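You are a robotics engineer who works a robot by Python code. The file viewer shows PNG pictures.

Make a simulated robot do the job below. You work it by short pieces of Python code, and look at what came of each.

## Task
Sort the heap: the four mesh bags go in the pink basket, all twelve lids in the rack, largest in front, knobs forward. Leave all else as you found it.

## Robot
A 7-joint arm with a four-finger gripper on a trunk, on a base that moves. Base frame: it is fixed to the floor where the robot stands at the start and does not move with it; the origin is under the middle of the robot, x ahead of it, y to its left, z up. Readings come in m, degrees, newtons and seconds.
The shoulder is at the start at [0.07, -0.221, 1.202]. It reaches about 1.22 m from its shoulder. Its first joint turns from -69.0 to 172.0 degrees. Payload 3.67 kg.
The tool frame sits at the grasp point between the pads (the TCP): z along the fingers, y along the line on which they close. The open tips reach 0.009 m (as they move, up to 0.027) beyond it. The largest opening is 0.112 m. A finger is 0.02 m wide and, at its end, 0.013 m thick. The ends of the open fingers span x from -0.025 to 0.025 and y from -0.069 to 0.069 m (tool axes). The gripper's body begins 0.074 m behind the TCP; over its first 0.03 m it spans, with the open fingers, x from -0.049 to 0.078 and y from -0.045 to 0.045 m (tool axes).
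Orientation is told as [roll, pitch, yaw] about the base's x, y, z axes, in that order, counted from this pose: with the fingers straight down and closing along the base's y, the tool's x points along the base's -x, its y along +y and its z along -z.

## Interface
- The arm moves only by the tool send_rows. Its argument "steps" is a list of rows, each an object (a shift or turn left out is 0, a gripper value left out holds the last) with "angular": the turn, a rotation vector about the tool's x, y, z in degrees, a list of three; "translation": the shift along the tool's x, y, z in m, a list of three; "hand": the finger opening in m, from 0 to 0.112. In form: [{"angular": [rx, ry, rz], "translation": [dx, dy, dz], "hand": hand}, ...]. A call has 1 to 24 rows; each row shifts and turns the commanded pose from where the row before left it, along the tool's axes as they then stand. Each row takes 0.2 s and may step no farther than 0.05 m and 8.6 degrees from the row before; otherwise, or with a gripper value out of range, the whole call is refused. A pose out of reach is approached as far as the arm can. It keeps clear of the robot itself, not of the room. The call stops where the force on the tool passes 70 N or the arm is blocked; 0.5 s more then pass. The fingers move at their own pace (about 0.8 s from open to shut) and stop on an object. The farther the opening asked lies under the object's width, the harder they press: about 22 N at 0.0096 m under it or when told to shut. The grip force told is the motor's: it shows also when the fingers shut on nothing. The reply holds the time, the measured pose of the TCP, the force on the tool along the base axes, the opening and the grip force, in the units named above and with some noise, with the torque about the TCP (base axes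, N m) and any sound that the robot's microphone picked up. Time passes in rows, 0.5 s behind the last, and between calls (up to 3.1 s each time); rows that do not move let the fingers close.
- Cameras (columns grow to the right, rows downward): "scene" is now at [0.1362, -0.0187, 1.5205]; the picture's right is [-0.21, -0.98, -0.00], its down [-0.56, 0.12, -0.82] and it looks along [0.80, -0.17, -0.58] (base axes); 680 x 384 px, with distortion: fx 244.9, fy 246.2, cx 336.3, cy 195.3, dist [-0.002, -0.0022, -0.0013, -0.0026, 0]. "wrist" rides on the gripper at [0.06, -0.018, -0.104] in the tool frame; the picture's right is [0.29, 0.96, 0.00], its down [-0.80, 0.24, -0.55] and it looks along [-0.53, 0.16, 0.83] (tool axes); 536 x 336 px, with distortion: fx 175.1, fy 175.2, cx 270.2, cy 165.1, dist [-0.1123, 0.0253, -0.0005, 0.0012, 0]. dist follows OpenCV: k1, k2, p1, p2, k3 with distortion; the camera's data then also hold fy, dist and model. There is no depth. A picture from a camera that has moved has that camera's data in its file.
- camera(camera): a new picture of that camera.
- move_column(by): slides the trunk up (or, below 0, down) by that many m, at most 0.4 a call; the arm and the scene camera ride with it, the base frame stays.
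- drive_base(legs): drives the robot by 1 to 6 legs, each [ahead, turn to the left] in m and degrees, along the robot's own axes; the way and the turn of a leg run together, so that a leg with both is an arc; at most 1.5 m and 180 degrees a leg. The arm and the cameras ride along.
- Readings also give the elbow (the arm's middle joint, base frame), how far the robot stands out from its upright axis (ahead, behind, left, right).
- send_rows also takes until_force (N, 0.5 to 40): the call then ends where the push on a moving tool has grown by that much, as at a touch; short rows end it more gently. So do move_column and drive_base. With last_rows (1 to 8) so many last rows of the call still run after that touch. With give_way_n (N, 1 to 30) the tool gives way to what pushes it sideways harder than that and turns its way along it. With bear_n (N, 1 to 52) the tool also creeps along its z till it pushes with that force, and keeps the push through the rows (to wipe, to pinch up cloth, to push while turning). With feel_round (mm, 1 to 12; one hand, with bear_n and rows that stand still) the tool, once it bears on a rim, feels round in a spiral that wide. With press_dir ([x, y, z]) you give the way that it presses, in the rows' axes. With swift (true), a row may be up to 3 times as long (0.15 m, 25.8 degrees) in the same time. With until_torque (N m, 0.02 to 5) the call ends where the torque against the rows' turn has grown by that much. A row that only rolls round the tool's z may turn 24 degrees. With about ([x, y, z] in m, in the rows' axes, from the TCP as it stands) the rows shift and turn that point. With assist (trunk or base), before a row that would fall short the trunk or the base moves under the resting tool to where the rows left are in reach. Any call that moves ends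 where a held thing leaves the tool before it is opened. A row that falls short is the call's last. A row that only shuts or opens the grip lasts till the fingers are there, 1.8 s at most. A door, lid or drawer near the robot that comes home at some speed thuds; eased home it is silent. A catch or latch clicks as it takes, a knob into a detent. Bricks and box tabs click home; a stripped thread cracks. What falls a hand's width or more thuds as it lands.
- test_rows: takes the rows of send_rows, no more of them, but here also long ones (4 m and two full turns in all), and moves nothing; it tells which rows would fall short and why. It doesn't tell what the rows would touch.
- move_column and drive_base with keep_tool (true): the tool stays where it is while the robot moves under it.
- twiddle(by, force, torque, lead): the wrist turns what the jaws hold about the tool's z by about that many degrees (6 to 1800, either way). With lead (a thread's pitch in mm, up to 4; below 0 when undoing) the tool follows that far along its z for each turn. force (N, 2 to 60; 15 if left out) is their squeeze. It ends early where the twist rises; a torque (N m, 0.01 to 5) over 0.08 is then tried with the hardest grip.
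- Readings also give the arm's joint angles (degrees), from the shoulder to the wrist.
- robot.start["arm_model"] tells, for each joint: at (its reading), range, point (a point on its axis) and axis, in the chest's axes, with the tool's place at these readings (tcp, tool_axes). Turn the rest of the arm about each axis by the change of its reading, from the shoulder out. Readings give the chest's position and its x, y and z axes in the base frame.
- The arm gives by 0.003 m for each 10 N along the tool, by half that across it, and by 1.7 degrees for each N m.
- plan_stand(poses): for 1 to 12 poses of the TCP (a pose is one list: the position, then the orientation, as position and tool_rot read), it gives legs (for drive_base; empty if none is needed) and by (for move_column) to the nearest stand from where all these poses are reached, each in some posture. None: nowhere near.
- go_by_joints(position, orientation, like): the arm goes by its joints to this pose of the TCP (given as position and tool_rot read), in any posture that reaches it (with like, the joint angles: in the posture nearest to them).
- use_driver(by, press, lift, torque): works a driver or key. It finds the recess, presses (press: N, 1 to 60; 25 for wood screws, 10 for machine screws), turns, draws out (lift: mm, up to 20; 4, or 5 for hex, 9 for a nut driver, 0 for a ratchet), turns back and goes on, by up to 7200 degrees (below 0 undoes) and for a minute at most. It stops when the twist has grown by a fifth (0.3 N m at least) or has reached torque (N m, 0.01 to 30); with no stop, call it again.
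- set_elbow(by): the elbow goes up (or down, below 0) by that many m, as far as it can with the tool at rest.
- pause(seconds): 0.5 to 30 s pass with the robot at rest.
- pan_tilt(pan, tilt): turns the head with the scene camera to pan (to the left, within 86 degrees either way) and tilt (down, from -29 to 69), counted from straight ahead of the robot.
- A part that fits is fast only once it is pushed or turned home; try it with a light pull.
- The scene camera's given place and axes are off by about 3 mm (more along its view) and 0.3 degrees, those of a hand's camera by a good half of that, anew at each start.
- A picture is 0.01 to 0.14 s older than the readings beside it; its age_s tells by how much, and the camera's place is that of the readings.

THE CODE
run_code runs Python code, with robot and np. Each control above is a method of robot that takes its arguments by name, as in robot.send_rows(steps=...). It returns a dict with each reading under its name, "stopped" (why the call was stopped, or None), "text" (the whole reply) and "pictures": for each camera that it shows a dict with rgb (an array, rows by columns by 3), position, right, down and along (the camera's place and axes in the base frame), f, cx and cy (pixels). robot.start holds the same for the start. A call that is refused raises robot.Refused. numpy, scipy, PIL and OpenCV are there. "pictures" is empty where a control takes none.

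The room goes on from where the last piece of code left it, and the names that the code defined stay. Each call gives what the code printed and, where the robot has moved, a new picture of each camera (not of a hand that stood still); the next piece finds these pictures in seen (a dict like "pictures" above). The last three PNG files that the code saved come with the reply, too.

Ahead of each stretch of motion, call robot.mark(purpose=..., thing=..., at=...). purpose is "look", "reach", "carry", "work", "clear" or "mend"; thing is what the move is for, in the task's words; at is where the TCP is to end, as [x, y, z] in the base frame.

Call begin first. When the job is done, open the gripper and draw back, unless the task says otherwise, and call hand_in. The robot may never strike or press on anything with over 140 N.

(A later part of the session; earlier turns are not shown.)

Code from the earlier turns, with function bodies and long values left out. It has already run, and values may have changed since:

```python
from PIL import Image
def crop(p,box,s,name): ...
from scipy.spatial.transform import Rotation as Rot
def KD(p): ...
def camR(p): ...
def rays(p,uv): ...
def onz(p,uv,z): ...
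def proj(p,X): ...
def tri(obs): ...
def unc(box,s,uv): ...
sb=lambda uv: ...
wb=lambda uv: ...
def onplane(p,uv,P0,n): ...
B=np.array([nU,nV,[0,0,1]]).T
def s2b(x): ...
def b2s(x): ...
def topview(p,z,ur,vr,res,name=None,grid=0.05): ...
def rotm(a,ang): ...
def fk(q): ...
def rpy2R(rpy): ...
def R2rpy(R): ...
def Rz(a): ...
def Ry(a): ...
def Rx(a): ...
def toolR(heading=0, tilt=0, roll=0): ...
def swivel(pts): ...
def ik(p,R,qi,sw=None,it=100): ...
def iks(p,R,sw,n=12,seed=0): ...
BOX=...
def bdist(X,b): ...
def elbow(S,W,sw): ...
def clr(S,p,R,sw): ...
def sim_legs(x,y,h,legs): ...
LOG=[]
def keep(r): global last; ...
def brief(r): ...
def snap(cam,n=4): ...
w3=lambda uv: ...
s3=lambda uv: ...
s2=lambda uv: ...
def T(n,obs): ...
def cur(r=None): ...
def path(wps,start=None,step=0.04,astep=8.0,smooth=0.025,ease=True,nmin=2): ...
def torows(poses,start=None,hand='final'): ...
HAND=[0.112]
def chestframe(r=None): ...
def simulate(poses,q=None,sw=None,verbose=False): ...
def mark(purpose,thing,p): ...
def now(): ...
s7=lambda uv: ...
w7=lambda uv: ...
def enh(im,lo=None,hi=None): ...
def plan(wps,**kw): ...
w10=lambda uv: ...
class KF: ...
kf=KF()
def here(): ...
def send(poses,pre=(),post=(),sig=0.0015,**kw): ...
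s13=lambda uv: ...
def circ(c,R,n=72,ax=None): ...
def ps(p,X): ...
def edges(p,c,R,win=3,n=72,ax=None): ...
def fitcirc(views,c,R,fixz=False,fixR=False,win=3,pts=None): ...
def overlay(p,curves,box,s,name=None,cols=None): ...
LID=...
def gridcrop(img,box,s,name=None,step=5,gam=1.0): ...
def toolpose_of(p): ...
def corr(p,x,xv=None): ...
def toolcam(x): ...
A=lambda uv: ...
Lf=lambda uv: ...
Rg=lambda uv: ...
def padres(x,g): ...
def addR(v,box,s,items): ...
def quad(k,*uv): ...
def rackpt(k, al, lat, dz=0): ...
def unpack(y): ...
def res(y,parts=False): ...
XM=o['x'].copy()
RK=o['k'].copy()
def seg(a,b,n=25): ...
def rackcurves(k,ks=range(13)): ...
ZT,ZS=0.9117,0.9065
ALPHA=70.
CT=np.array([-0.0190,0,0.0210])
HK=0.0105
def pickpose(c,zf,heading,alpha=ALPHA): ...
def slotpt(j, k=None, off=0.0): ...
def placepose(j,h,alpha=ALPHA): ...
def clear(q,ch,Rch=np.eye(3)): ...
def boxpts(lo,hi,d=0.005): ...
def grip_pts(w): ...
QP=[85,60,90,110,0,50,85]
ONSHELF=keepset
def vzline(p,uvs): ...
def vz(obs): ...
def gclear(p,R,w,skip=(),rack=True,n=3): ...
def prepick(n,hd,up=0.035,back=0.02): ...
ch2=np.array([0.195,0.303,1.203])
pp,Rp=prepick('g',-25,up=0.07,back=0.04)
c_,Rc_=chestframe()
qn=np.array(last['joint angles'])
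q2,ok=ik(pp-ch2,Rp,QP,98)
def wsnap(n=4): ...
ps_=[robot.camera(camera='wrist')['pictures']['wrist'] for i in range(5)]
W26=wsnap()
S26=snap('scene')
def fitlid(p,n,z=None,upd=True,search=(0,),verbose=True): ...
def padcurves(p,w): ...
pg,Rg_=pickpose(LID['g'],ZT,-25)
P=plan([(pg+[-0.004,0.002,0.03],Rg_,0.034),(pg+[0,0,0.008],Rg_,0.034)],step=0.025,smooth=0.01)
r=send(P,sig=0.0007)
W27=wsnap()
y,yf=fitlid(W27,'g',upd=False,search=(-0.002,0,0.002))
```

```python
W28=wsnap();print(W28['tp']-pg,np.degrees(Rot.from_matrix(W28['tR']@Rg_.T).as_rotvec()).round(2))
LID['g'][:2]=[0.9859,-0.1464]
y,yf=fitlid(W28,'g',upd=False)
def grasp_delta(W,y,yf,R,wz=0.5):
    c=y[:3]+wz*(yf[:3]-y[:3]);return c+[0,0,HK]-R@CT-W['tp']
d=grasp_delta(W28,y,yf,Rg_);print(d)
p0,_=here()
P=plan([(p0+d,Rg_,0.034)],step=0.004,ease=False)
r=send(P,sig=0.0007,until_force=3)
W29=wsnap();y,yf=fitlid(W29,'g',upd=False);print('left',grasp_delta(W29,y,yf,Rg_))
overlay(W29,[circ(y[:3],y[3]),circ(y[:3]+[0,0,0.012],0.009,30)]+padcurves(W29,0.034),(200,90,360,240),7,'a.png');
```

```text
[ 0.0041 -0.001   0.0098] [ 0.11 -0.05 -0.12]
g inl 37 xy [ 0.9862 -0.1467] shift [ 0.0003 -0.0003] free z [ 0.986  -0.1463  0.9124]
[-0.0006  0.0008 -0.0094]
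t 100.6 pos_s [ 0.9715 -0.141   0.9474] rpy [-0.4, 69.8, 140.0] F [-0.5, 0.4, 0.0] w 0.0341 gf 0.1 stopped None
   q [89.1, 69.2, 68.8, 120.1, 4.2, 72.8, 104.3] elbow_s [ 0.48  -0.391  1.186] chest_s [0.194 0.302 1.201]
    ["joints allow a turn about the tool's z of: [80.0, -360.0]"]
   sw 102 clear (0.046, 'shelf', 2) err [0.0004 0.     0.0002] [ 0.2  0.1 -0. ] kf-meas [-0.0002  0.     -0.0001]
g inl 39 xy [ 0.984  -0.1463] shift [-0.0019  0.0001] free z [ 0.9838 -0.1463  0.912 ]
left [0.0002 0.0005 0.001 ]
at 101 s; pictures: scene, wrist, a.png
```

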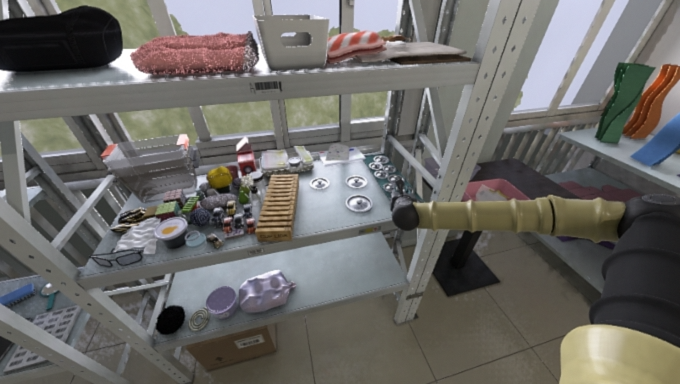

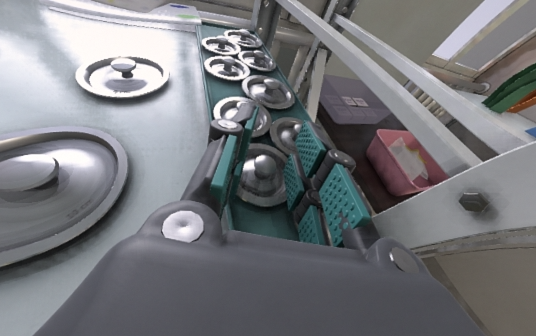

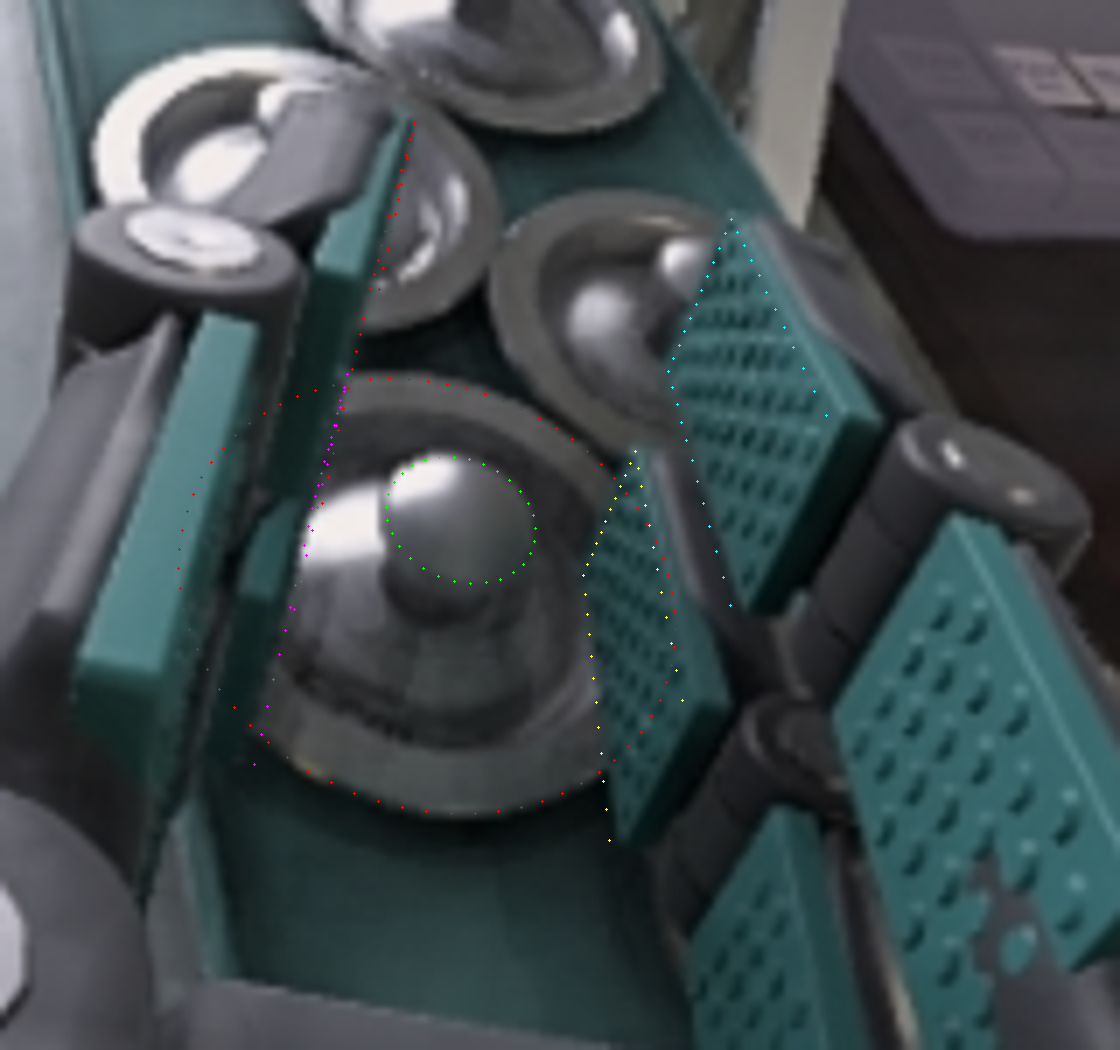

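```python
mark('carry','6 cm lid',placepose(12,0.023)[0])
p0,_=here();HAND_=HAND[0]
P=[(p,R,0.009) for p,R,h in plan([(p0+[0,0,0.015],Rg_),(p0+[0.005,0.02,0.055],Rg_)],step=0.025,smooth=0.01)]
r=send(P,pre=[dict(hand=0.009),dict()],sig=0.001)
W30=wsnap()
def heldcam(W):
    q=toolcam(XM);q['rgb']=W['rgb'];return q
def lidaxis(alpha=ALPHA): a=np.radians(alpha);return np.array([np.sin(a),0,-np.cos(a)])
def t2s(W,X): return np.array(X)@W['tR'].T+W['tp']
a_=lidaxis();cf=CT-HK*a_
overlay(W30,[t2s(W30,circ(cf,0.0317,72,a_)),t2s(W30,circ(cf+0.012*a_,0.009,30,a_))]+padcurves(W30,0.018),(200,90,360,240),7,'a.png');
```

```text
t 102.4 pos_s [ 0.975  -0.1183  1.0007] rpy [-0.4, 69.8, 140.0] F [0.5, 0.8, 0.1] w 0.0188 gf 20.7 stopped None
   q [93.4, 68.5, 70.5, 122.4, 9.7, 75.6, 100.5] elbow_s [ 0.487 -0.39   1.203] chest_s [0.194 0.302 1.201]
    ["joints allow a turn about the tool's z of: [80.0, -360.0]"]
   sw 100 clear (0.094, 'shelf', 2) err [-0.0012  0.0026 -0.0016] [ 0.2  0.1 -0. ] kf-meas [ 0.001  -0.0021  0.0012]
at 102 s; pictures: scene, wrist, a.png
```

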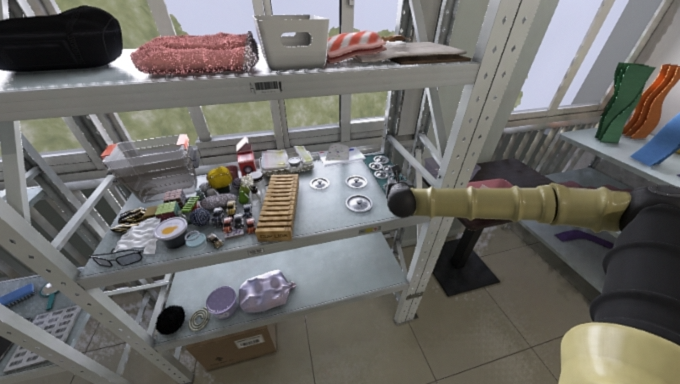

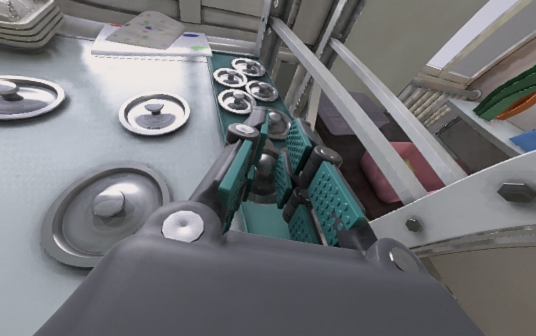

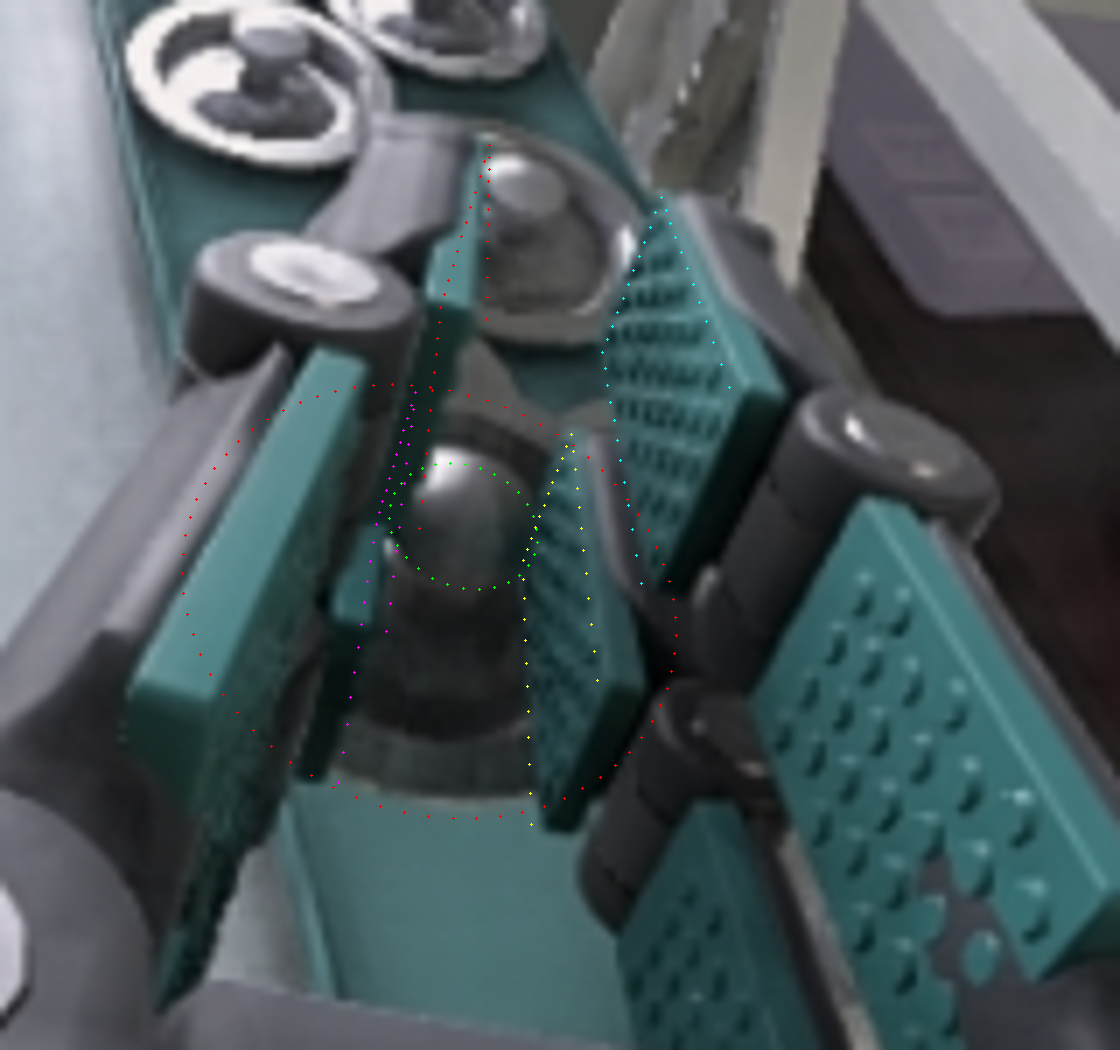

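```python
W30=wsnap(8)
a=gridcrop(enh(W29['rgb'],10,170),(240,130,300,215),12,gam=0.8);b=gridcrop(enh(W30['rgb'],10,170),(240,130,300,215),12,gam=0.8)
Image.fromarray(np.hstack([a,b])).save('a.png')
S30=snap('scene');crop(S30,(360,160,440,230),10,'b.png')
```

```text
at 102 s; pictures: a.png, b.png
```

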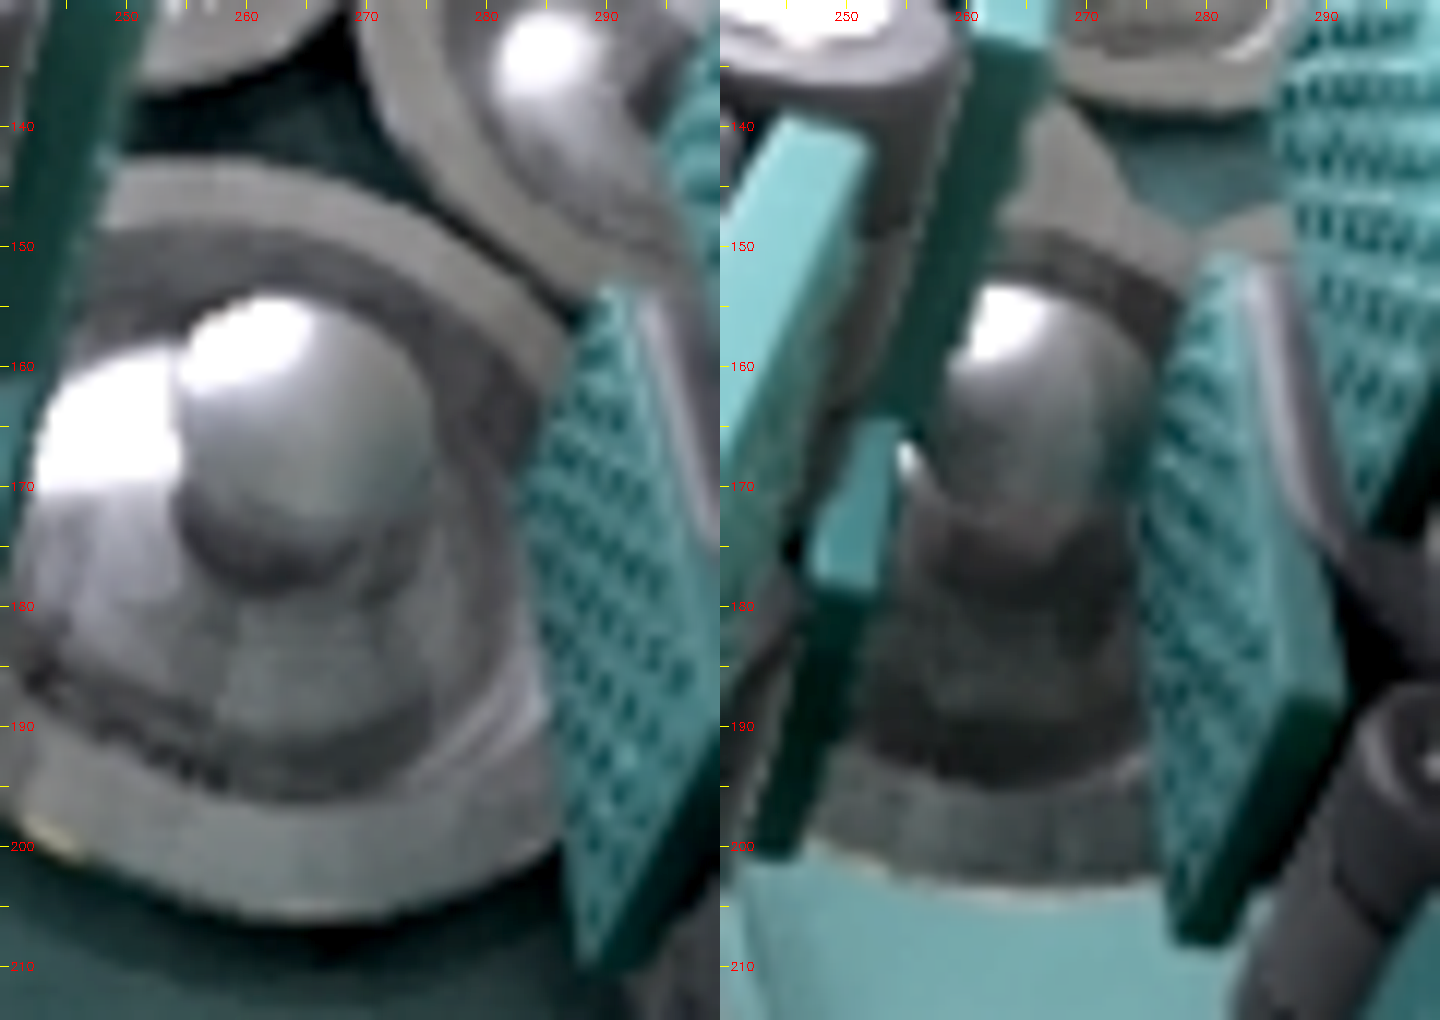

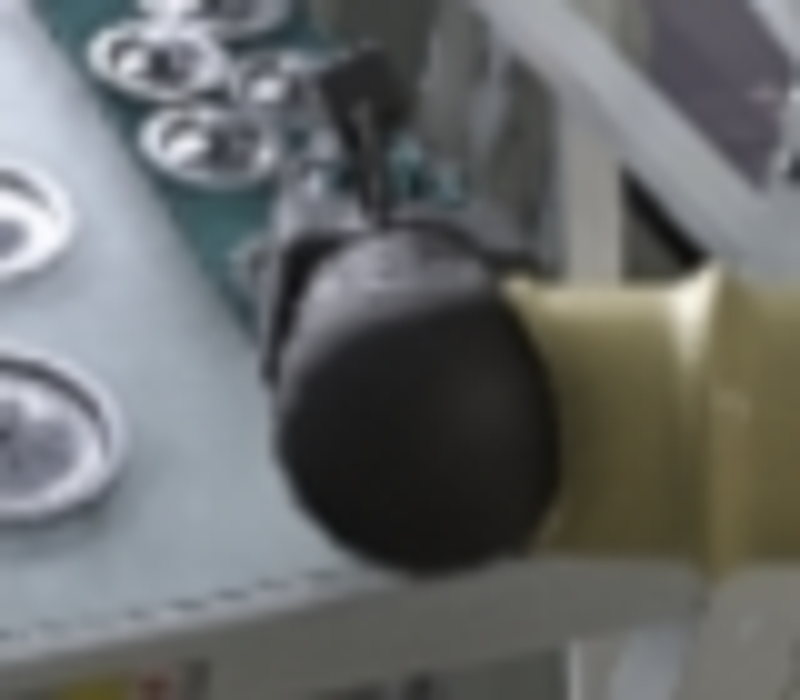

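```python
PSI=np.degrees(RK[2])
def smoothstep(t): t=np.clip(t,0,1);return t*t*(3-2*t)
def resample(Pf,Rf,h,step,astep,nmax=24,ease=(0.55,0.45)):
    N=400;t=np.linspace(0,1,N);Pp=np.array([Pf(x) for x in t]);Rs=Rot.from_matrix([Rf(x) for x in t])
    d=np.hypot(np.linalg.norm(np.diff(Pp,axis=0),axis=1)/step,0)
    d=np.maximum(d,np.degrees((Rs[:-1].inv()*Rs[1:]).magnitude())/astep)+1e-9;cc=np.r_[0,np.cumsum(d)]
    n=int(np.ceil(cc[-1]+2-sum(ease)));w=np.ones(n);w[0],w[-1]=ease
    tt=np.interp(np.cumsum(w)/w.sum()*cc[-1],cc,t);tt[-1]=1
    return [(Pf(x),Rf(x),h(x) if callable(h) else h) for x in tt]
def bez(pts):
    pts=np.array(pts,float)
    def f(t):
        q=pts
        while len(q)>1: q=q[:-1]*(1-t)+q[1:]*t
        return q[0]
    return f
def turn(Ra,ha,Rb,hb,t0=0.0,t1=1.0):
    # ha,hb = (heading,tilt,roll) near Ra,Rb; small rests are blended in
    ea=Rot.from_matrix(Ra@toolR(*ha).T).as_rotvec();eb=Rot.from_matrix(Rb@toolR(*hb).T).as_rotvec()
    def f(t):
        s_=np.clip((t-t0)/(t1-t0),0,1)
        return Rot.from_rotvec(ea*(1-s_)+eb*s_).as_matrix()@toolR(*(np.array(ha)*(1-s_)+np.array(hb)*s_))
    return f
def lidpts(p,R,rad,alpha=ALPHA): a=lidaxis(alpha);return np.r_[circ(CT-HK*a,rad,36,a),circ(CT-(HK+0.006)*a,rad-0.007,24,a)]@R.T+p
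INRACK={}
def check(P,rad=None,w=0.02,skip=(),q=None):
    c,Rc=chestframe();q=np.array(last['joint angles'] if q is None else q,float);wa=(9,);wg=(9,);wl=(9,);qs=[]
    for i,(p,R,h) in enumerate(P):
        q,ok=ik(Rc.T@(p-c),Rc.T@R,q);qs.append(q)
        if not ok: print('  IK FAIL',i)
        wa=min(wa,clear(q,c,Rc)+(i,));wg=min(wg,gclear(p,R,max(w,h or 0),skip=skip,n=1)[0]+(i,))
        X=grip_pts(max(w,h or 0))@R.T+p;L=lidpts(p,R,rad) if rad else np.zeros((0,3))
        toR=lambda X:(X-[RK[0],RK[1],0])@Rz(PSI)
        for j,rj in INRACK.items():
            if j in skip: continue
            al=(j-1)*RK[5]+0.016;Y=toR(np.r_[X,L]);rr=np.hypot(Y[:,1],Y[:,2]-RK[3]-0.013)
            dd=np.minimum(np.hypot(np.maximum(rr-rj,0),np.maximum(np.abs(Y[:,0]-al-0.0045)-0.0045,0)),np.hypot(np.maximum(rr-0.011,0),np.maximum(np.abs(Y[:,0]-al+0.006)-0.006,0))).min()
            wg=min(wg,(round(float(dd),4),'racked %d'%j,i))
        if rad: wl=min(wl,(round(float(bdist(toR(L),([0,-0.055,0.9],[0.316,0.055,RK[3]])).min()),4),'rack',i),(round(float(L[:,2].min()-0.926),4),'knobs',i),(round(float(min(bdist(L,BOX[b]).min() for b in('side','post','clutter','back'))),4),'box',i))
    qs=np.array(qs);print('check: n',len(P),'arm',wa,'hand',wg,'lid',wl,'\n   end q',q.round(0),'sw',round(swivel(fk(q)[2])),'max dq',np.abs(np.diff(qs,axis=0)).max(0).round(0) if len(qs)>1 else '','min|q6|',np.abs(qs[:,5]).min().round())
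    return q,min(wa[0],wg[0],wl[0])
ONSHELF.discard('g')
p0,Ra=here();p1,R1=placepose(12,0.046)
P=resample(bez([p0,p0+[0.02,0.12,0.045],p1+[-0.04,-0.12,0.04],p1+[0,0,0.025],p1]),turn(Ra,(-25,70,180),R1,(PSI,20,0),0,0.93),0.009,0.045,8.4)
check(P,0.032);print([p.round(3).tolist() for p,R,h in P[::3]])
print(robot.test_rows(steps=torows(P,here()))['text'])
```

```text
check: n 25 arm (0.001, 'upper', 1, 19) hand (0.0258, 'rack', 24) lid (0.014, 'rack', 24) 
   end q [ 107.   17.   63.   74.   92.   67. -110.] sw 117 max dq [ 2.  3.  1.  3.  4.  1. 10.] min|q6| 64.0
[[0.978, -0.11, 1.006], [0.997, -0.049, 1.022], [1.024, 0.015, 1.032], [1.055, 0.078, 1.037], [1.085, 0.137, 1.038], [1.111, 0.19, 1.035], [1.131, 0.233, 1.029], [1.144, 0.264, 1.021], [1.151, 0.28, 1.007]]
Traceback (most recent call last):
  File "code60", line 47, in <module>
    print(robot.test_rows(steps=torows(P,here()))['text'])
          ~~~~~~~~~~~~~~~^^^^^^^^^^^^^^^^^^^^^^^^
Refused: the rows must be a list of 1 to 24 entries
at 102 s; pictures: none, as the robot has not moved
```

```python
c_,Rc_=chestframe()
P=resample(bez([p0,p0+[0.02,0.12,0.045],p1+[-0.04,-0.12,0.04],p1+[0,0,0.025],p1]),turn(Ra,(-25,70,180),R1,(PSI,20,0),0,0.97),0.009,0.045,8.5)
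for sw in (90,80,70,60):
    q,ok=ik(Rc_.T@(p0-c_),Rc_.T@Ra,last['joint angles'],sw);print(sw,ok,q.round(0),(fk(q)[2][3]+c_).round(3));check(P,0.032,q=q)
```

```text
90 True [ 70.  69.  98. 122.   8.  77.  91.] [ 0.471 -0.392  1.132]
check: n 25 arm (0.05, 'upper', 1, 22) hand (0.0258, 'rack', 24) lid (0.014, 'rack', 24) 
   end q [  97.   20.   80.   74.   80.   77. -111.] sw 100 max dq [2. 3. 1. 3. 4. 2. 9.] min|q6| 76.0
80 True [ 49.  66. 123. 122.   5.  78.  82.] [ 0.457 -0.383  1.061]
check: n 25 arm (0.075, 'upper', 1, 21) hand (0.0258, 'rack', 24) lid (0.014, 'rack', 24) 
   end q [  89.   21.   93.   74.   70.   84. -113.] sw 88 max dq [3. 2. 2. 3. 3. 2. 9.] min|q6| 79.0
70 True [ 35.  61. 141. 122.   3.  79.  73.] [ 0.445 -0.361  0.992]
check: n 25 arm (0.075, 'upper', 1, 21) hand (0.0258, 'rack', 24) lid (0.014, 'rack', 24) 
   end q [  85.   20.  100.   74.   65.   89. -115.] sw 80 max dq [4. 2. 3. 3. 3. 3. 9.] min|q6| 80.0
60 False [ 26.  54. 147. 123.   0.  79.  63.] [ 0.433 -0.327  0.923]
check: n 25 arm (0.075, 'upper', 1, 21) hand (0.0258, 'rack', 24) lid (0.014, 'rack', 24) 
   end q [  83.   20.  103.   74.   63.   90. -115.] sw 77 max dq [4. 2. 3. 3. 3. 3. 9.] min|q6| 80.0
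at 102 s; pictures: none, as the robot has not moved
```

```python
def spin(Ra,Rb,sign,t0=0.0,t1=1.0):
    rv=Rot.from_matrix(Ra.T@Rb).as_rotvec();a=np.linalg.norm(rv)
    if rv[2]*sign<0: rv=rv/a*(a-2*np.pi)
    return lambda t: Ra@Rot.from_rotvec(rv*np.clip((t-t0)/(t1-t0),0,1)).as_matrix()
r=keep(robot.set_elbow(by=-0.10));brief(r);kf.upd(0.001)
p0,Ra=here()
P=resample(bez([p0,p0+[0.02,0.12,0.045],p1+[-0.04,-0.12,0.04],p1+[0,0,0.025],p1]),spin(Ra,R1,-1,0,1.0),0.009,0.045,8.5)
q,w=check(P,0.032)
print([R[:,2].round(2).tolist() for p,R,h in P[::4]])
if len(P)<=24: print(robot.test_rows(steps=torows(P,here()))['text'])
```

```text
t 104.4 pos_s [ 0.975  -0.1182  1.0007] rpy [-0.5, 69.9, 140.0] F [0.5, 0.0, -0.1] w 0.0188 gf 19.9 stopped None
   q [93.4, 68.5, 70.5, 122.4, 9.6, 75.6, 100.5] elbow_s [ 0.487 -0.39   1.203] chest_s [0.194 0.302 1.201]
check: n 24 arm (-0.032, 'upper', 1, 21) hand (0.0258, 'rack', 23) lid (0.014, 'rack', 23) 
   end q [ 116.   11.   45.   74.  109.   54. -113.] sw 136 max dq [ 3.  5.  4.  3. 13.  5. 17.] min|q6| 24.0
[[0.87, -0.37, -0.34], [0.92, -0.13, -0.36], [0.88, 0.08, -0.47], [0.75, 0.2, -0.63], [0.57, 0.19, -0.8], [0.41, 0.05, -0.91]]
every row is in reach
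at 104 s; pictures: scene, wrist
```

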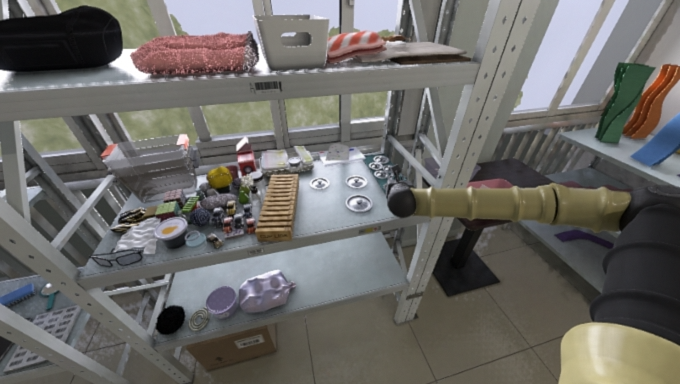

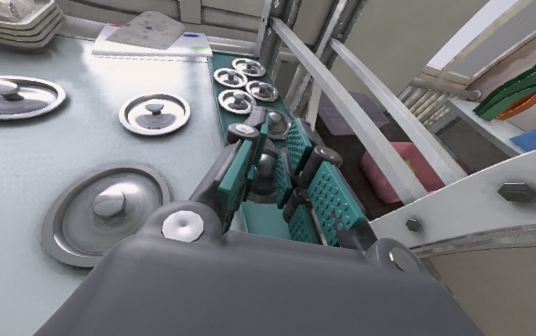

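```python
print(last['text']);print({k:v for k,v in last.items() if k not in('text','pictures')})
for r_ in LOG:
    if 'joint angles' in r_: print(r_['t'],r_['joint angles'],round(swivel(fk(r_['joint angles'])[2])))
```

```text
t: 104.4
position: [0.9137, -0.3601, 1.0007]
tool_rot: [-0.5, 69.9, 140.0]
force: [0.5, 0.0, -0.1]
moment: [0.03, -0.03, 0.0]
gripper_width: 0.0188
gripper_force: 19.9
joint angles: [93.4, 68.5, 70.5, 122.4, 9.6, 75.6, 100.5]
elbow: [0.3734, -0.4999, 1.203]
trunk travel left (down, up): [-0.65, 0.19]
robot x, y, heading: [0.2648, 0.2435, -14.6]
stands out: [0.819, 0.28, 0.3, 0.782]
chest position: [0.2643, 0.2437, 1.2007]
chest axes: [[0.9679, -0.2514, -0.0002], [0.2514, 0.9679, 0.0007], [0.0001, -0.0007, 1.0]]
head pan, tilt: [-14.9, 38.1]
{'stopped': None, 't': 104.4, 'position': [0.9137, -0.3601, 1.0007], 'tool_rot': [-0.5, 69.9, 140.0], 'force': [0.5, 0.0, -0.1], 'moment': [0.03, -0.03, 0.0], 'gripper_width': 0.0188, 'gripper_force': 19.9, 'joint angles': [93.4, 68.5, 70.5, 122.4, 9.6, 75.6, 100.5], 'elbow': [0.3734, -0.4999, 1.203], 'trunk travel left (down, up)': [-0.65, 0.19], 'robot x, y, heading': [0.2648, 0.2435, -14.6], 'stands out': [0.819, 0.28, 0.3, 0.782], 'chest position': [0.2643, 0.2437, 1.2007], 'chest axes': [[0.9679, -0.2514, -0.0002], [0.2514, 0.9679, 0.0007], [0.0001, -0.0007, 1.0]], 'head pan, tilt': [-14.9, 38.1]}
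6.2 [94.4, 42.4, 95.0, 128.1, -107.5, -92.1, 84.7] 89
7.9 [94.5, 42.4, 95.0, 128.1, -107.5, -92.2, 84.7] 89
15.6 [94.8, 42.4, 94.7, 128.0, -107.4, -91.9, 84.7] 89
17.6 [90.2, 36.4, 92.8, 92.1, -89.7, -92.6, 45.8] 88
18.8 [87.1, 35.1, 90.3, 89.5, -92.6, -88.7, 42.5] 89
20.9 [85.9, 34.9, 90.2, 88.9, -93.5, -87.9, 42.1] 89
26.4 [86.1, 34.8, 89.9, 88.6, -93.1, -87.5, 42.0] 90
31.6 [85.7, 78.0, 82.9, 70.3, -122.3, -43.7, 49.7] 99
33.3 [76.5, 64.8, 80.5, 46.1, -108.0, -33.0, 40.7] 108
35.5 [85.7, 75.4, 82.1, 65.3, -116.2, -44.5, 44.9] 100
40.2 [91.8, 43.1, 90.7, 82.0, -88.6, -92.6, 39.3] 89
42.7 [87.8, 39.7, 88.8, 78.5, -90.9, -87.3, -5.9] 91
44.7 [87.5, 40.0, 88.1, 78.8, -91.0, -86.5, -5.8] 92
47.1 [91.8, 54.4, 93.6, 102.3, -94.8, -81.5, 28.3] 87
52.5 [91.8, 54.3, 93.6, 102.2, -94.8, -81.5, 28.2] 87
59.9 [87.2, 69.9, 86.2, 53.5, -108.6, -48.0, 32.4] 95
65.7 [72.9, 63.3, 85.1, 40.0, -109.0, -29.8, 38.6] 107
68.3 [83.2, 77.0, 86.2, 67.2, -117.8, -45.5, 44.8] 98
74.5 [90.4, 32.1, 90.2, 49.9, -91.6, -88.2, 35.0] 90
76.0 [87.4, 28.1, 89.1, 40.7, -89.8, -86.7, 29.8] 91
77.9 [87.2, 27.9, 88.7, 40.4, -89.3, -86.4, 29.7] 92
80.8 [95.1, 42.8, 86.7, 82.1, -99.3, -85.4, 68.0] 92
86.1 [89.7, 69.3, 77.3, 53.0, -109.1, -41.1, 37.8] 102
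88.0 [78.6, 62.9, 75.9, 40.7, -102.2, -29.0, 36.0] 111
90.4 [92.4, 79.0, 74.9, 71.9, -120.4, -43.7, 50.6] 101
93.6 [94.8, 102.1, 80.5, 137.4, -128.0, -51.0, 48.6] 91
98.2 [93.5, 72.6, 71.9, 127.8, 9.8, 77.4, 98.8] 98
99.7 [89.8, 69.5, 69.2, 120.3, 5.1, 72.8, 103.4] 102
100.6 [89.1, 69.2, 68.8, 120.1, 4.2, 72.8, 104.3] 102
102.4 [93.4, 68.5, 70.5, 122.4, 9.7, 75.6, 100.5] 100
104.4 [93.4, 68.5, 70.5, 122.4, 9.6, 75.6, 100.5] 100
at 104 s; pictures: none, as the robot has not moved
```

```python
def carry_path(p0,Ra,hd,p1,R1,h,alpha=ALPHA):
    return resample(bez([p0,p0+[0.02,0.12,0.045],p1+[-0.04,-0.12,0.04],p1+[0,0,0.025],p1]),turn(Ra,(hd,alpha,180),R1,(PSI,90-alpha,0),0,1.0),h,0.045,8.55,ease=(0.8,0.6))
P=carry_path(p0,Ra,-25,p1,R1,0.009)
cf_=chestframe
for dz in (-0.08,-0.12,-0.16,-0.2):
    c2=c_+[0,0,dz];q=np.array(last['joint angles'])
    for a in np.linspace(0,1,8): q,ok=ik(Rc_.T@(p0-(c_+[0,0,dz*a])),Rc_.T@Ra,q)
    chestframe=lambda r=None:(c2,Rc_)
    print(dz,ok,q.round(0),round(swivel(fk(q)[2])),(fk(q)[2][3]+c2).round(3));qe,w=check(P,0.032,q=q);print('   elbow',(fk(qe)[2][3]+c2).round(3))
chestframe=cf_
```

```text
-0.08 True [ 99.  70.  74. 124.  17.  77.  94.] 97 [ 0.477 -0.394  1.146]
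check: n 24 arm (0.038, 'upper', 1, 18) hand (0.0258, 'rack', 23) lid (0.014, 'rack', 23) 
   end q [ 109.   18.   69.   73.   93.   73. -113.] sw 112 max dq [ 2.  3.  1.  3.  4.  1. 10.] min|q6| 70.0
   elbow [ 0.746 -0.049  1.272]
-0.12 True [102.  70.  75. 124.  21.  78.  91.] 95 [ 0.473 -0.395  1.117]
check: n 24 arm (0.055, 'upper', 1, 17) hand (0.0258, 'rack', 23) lid (0.014, 'rack', 23) 
   end q [ 110.   18.   72.   72.   93.   76. -114.] sw 110 max dq [ 2.  3.  1.  3.  4.  1. 10.] min|q6| 73.0
   elbow [ 0.742 -0.049  1.243]
-0.16 True [105.  70.  77. 124.  25.  78.  88.] 94 [ 0.471 -0.395  1.089]
check: n 24 arm (0.07, 'upper', 1, 16) hand (0.0258, 'rack', 23) lid (0.014, 'rack', 23) 
   end q [ 111.   18.   74.   71.   94.   80. -116.] sw 109 max dq [ 2.  3.  1.  3.  4.  1. 10.] min|q6| 75.0
   elbow [ 0.739 -0.046  1.214]
-0.2 True [108.  70.  79. 123.  29.  79.  84.] 92 [ 0.47  -0.394  1.061]
check: n 24 arm (0.078, 'upper', 1, 19) hand (0.0258, 'rack', 23) lid (0.014, 'rack', 23) 
   end q [ 112.   18.   76.   69.   94.   83. -117.] sw 107 max dq [2. 3. 1. 3. 4. 1. 9.] min|q6| 78.0
   elbow [ 0.736 -0.042  1.186]
at 104 s; pictures: none, as the robot has not moved
```

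```python
r=keep(robot.move_column(by=-0.17,keep_tool=True));brief(r);print(cur()[0]-kf.p)
kf.P[:3,:3]+=np.eye(3)*0.002**2;kf.upd(0.0007)
p0,Ra=here();P=carry_path(p0,Ra,-25,p1,R1,0.009);q,w=check(P,0.032)
t=robot.test_rows(steps=torows(P,here()))['text'];print(t)
if w>0.01 and 'every row' in t:
    r=send(P,sig=0.001)
    W31=wsnap();S31=snap('scene')
    overlay(W31,rackcurves(RK,range(8,13))+[t2s(W31,circ(cf,0.0317,72,a_))],(130,30,430,260),5,'a.png',[(255,0,0),(0,255,0)]*5+[(0,255,255)]);crop(S31,(230,100,350,220),8,'b.png')
```

```text
t 107.6 pos_s [ 0.9751 -0.118   1.0009] rpy [-0.5, 69.9, 140.0] F [-0.2, 0.0, -0.3] w 0.0188 gf 21.0 stopped None
   q [105.1, 70.2, 78.2, 124.1, 25.9, 78.8, 86.9] elbow_s [ 0.469 -0.392  1.081] chest_s [0.194 0.302 1.034]
[-0.0007  0.0021 -0.0008]
check: n 24 arm (0.073, 'upper', 1, 16) hand (0.0258, 'rack', 23) lid (0.014, 'rack', 23) 
   end q [ 111.   18.   75.   70.   94.   80. -116.] sw 108 max dq [ 2.  3.  1.  3.  4.  1. 10.] min|q6| 76.0
every row is in reach
t 112.7 pos_s [1.1497 0.2797 1.006 ] rpy [-0.1, -20.0, -27.6] F [0.1, 0.5, -1.2] w 0.0188 gf 20.4 stopped None
   q [111.6, 18.2, 74.6, 70.7, 94.0, 80.3, -115.7] elbow_s [ 0.738 -0.044  1.208] chest_s [0.194 0.302 1.03 ]
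    ["joints allow a turn about the tool's z of: [290.0, -50.0]"]
   sw 108 clear (0.081, 'upper', 1) err [-0.0009 -0.0007 -0.0011] [-0.1  0.  -0.2] kf-meas [0.0006 0.0005 0.0005]
at 113 s; pictures: scene, wrist, a.png, b.png
```

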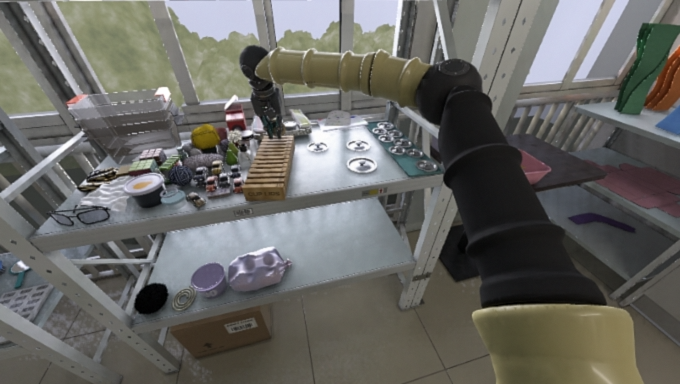

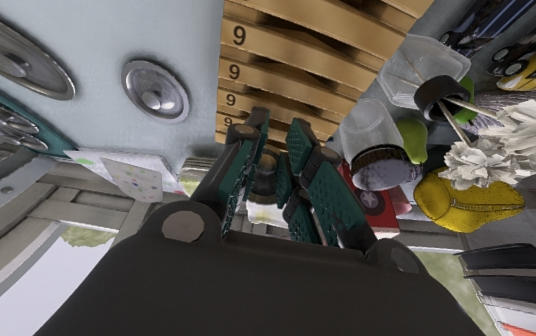

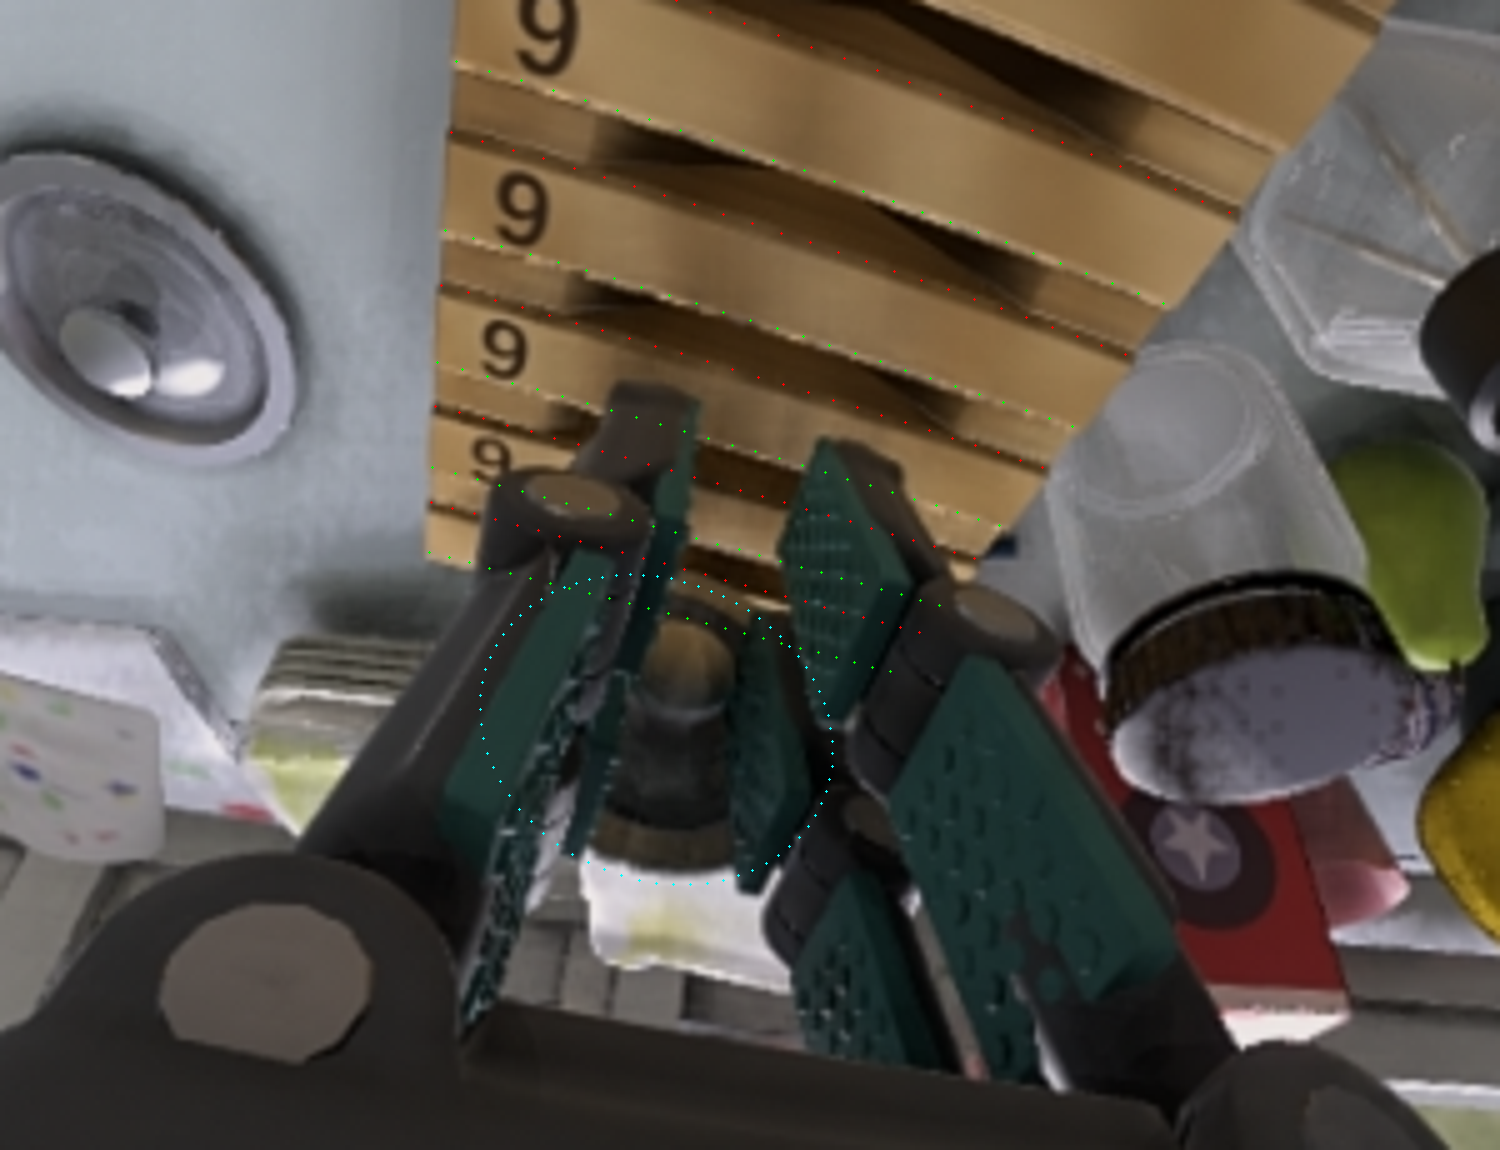

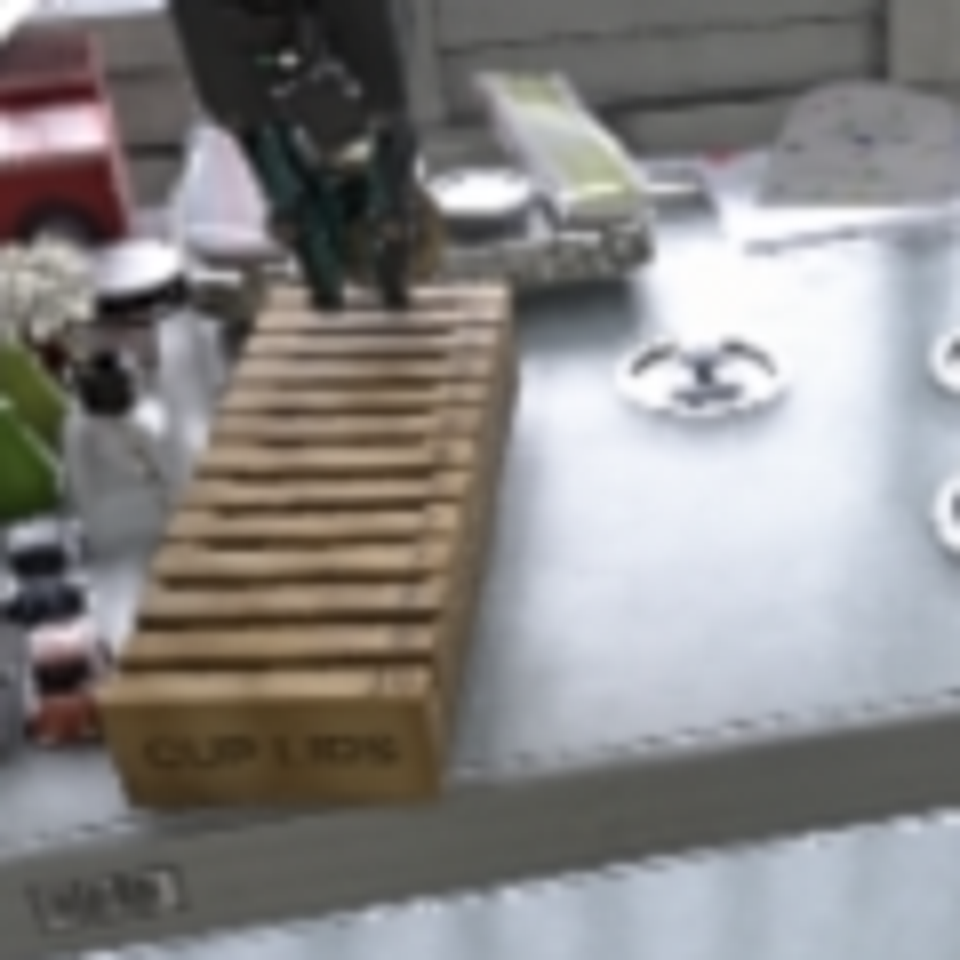

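```python
gridcrop(W31['rgb'],(205,0,425,160),6,'a.png',gam=0.8)
gridcrop(enh(W31['rgb'],10,170),(240,125,300,215),12,'b.png',gam=0.8)
b5=lambda uv:unc((130,30),5,uv)
def torack(X,k=None): k=RK if k is None else k;return (np.array(X)-[k[0],k[1],k[3]])@Rz(np.degrees(k[2]))
nA=s2b([np.cos(RK[2]),np.sin(RK[2]),0])
for uv in [(590,165),(775,168),(880,208),(1035,305)]: print(torack(b2s(onplane(W31,b5(uv),s2b(rackpt(RK,9*RK[5],0)),nA))))
for uv in [(880,3),(1120,145)]: print(torack(b2s(onplane(W31,b5(uv),s2b(rackpt(RK,8*RK[5],0)),nA))))
```

```text
[ 0.2248 -0.0344 -0.0024]
[ 0.2248 -0.0066 -0.0226]
[ 0.2248  0.0122 -0.021 ]
[ 0.2248  0.0388 -0.0054]
[ 0.1998  0.0019 -0.0361]
[ 0.1998  0.039  -0.0099]
at 113 s; pictures: a.png, b.png
```

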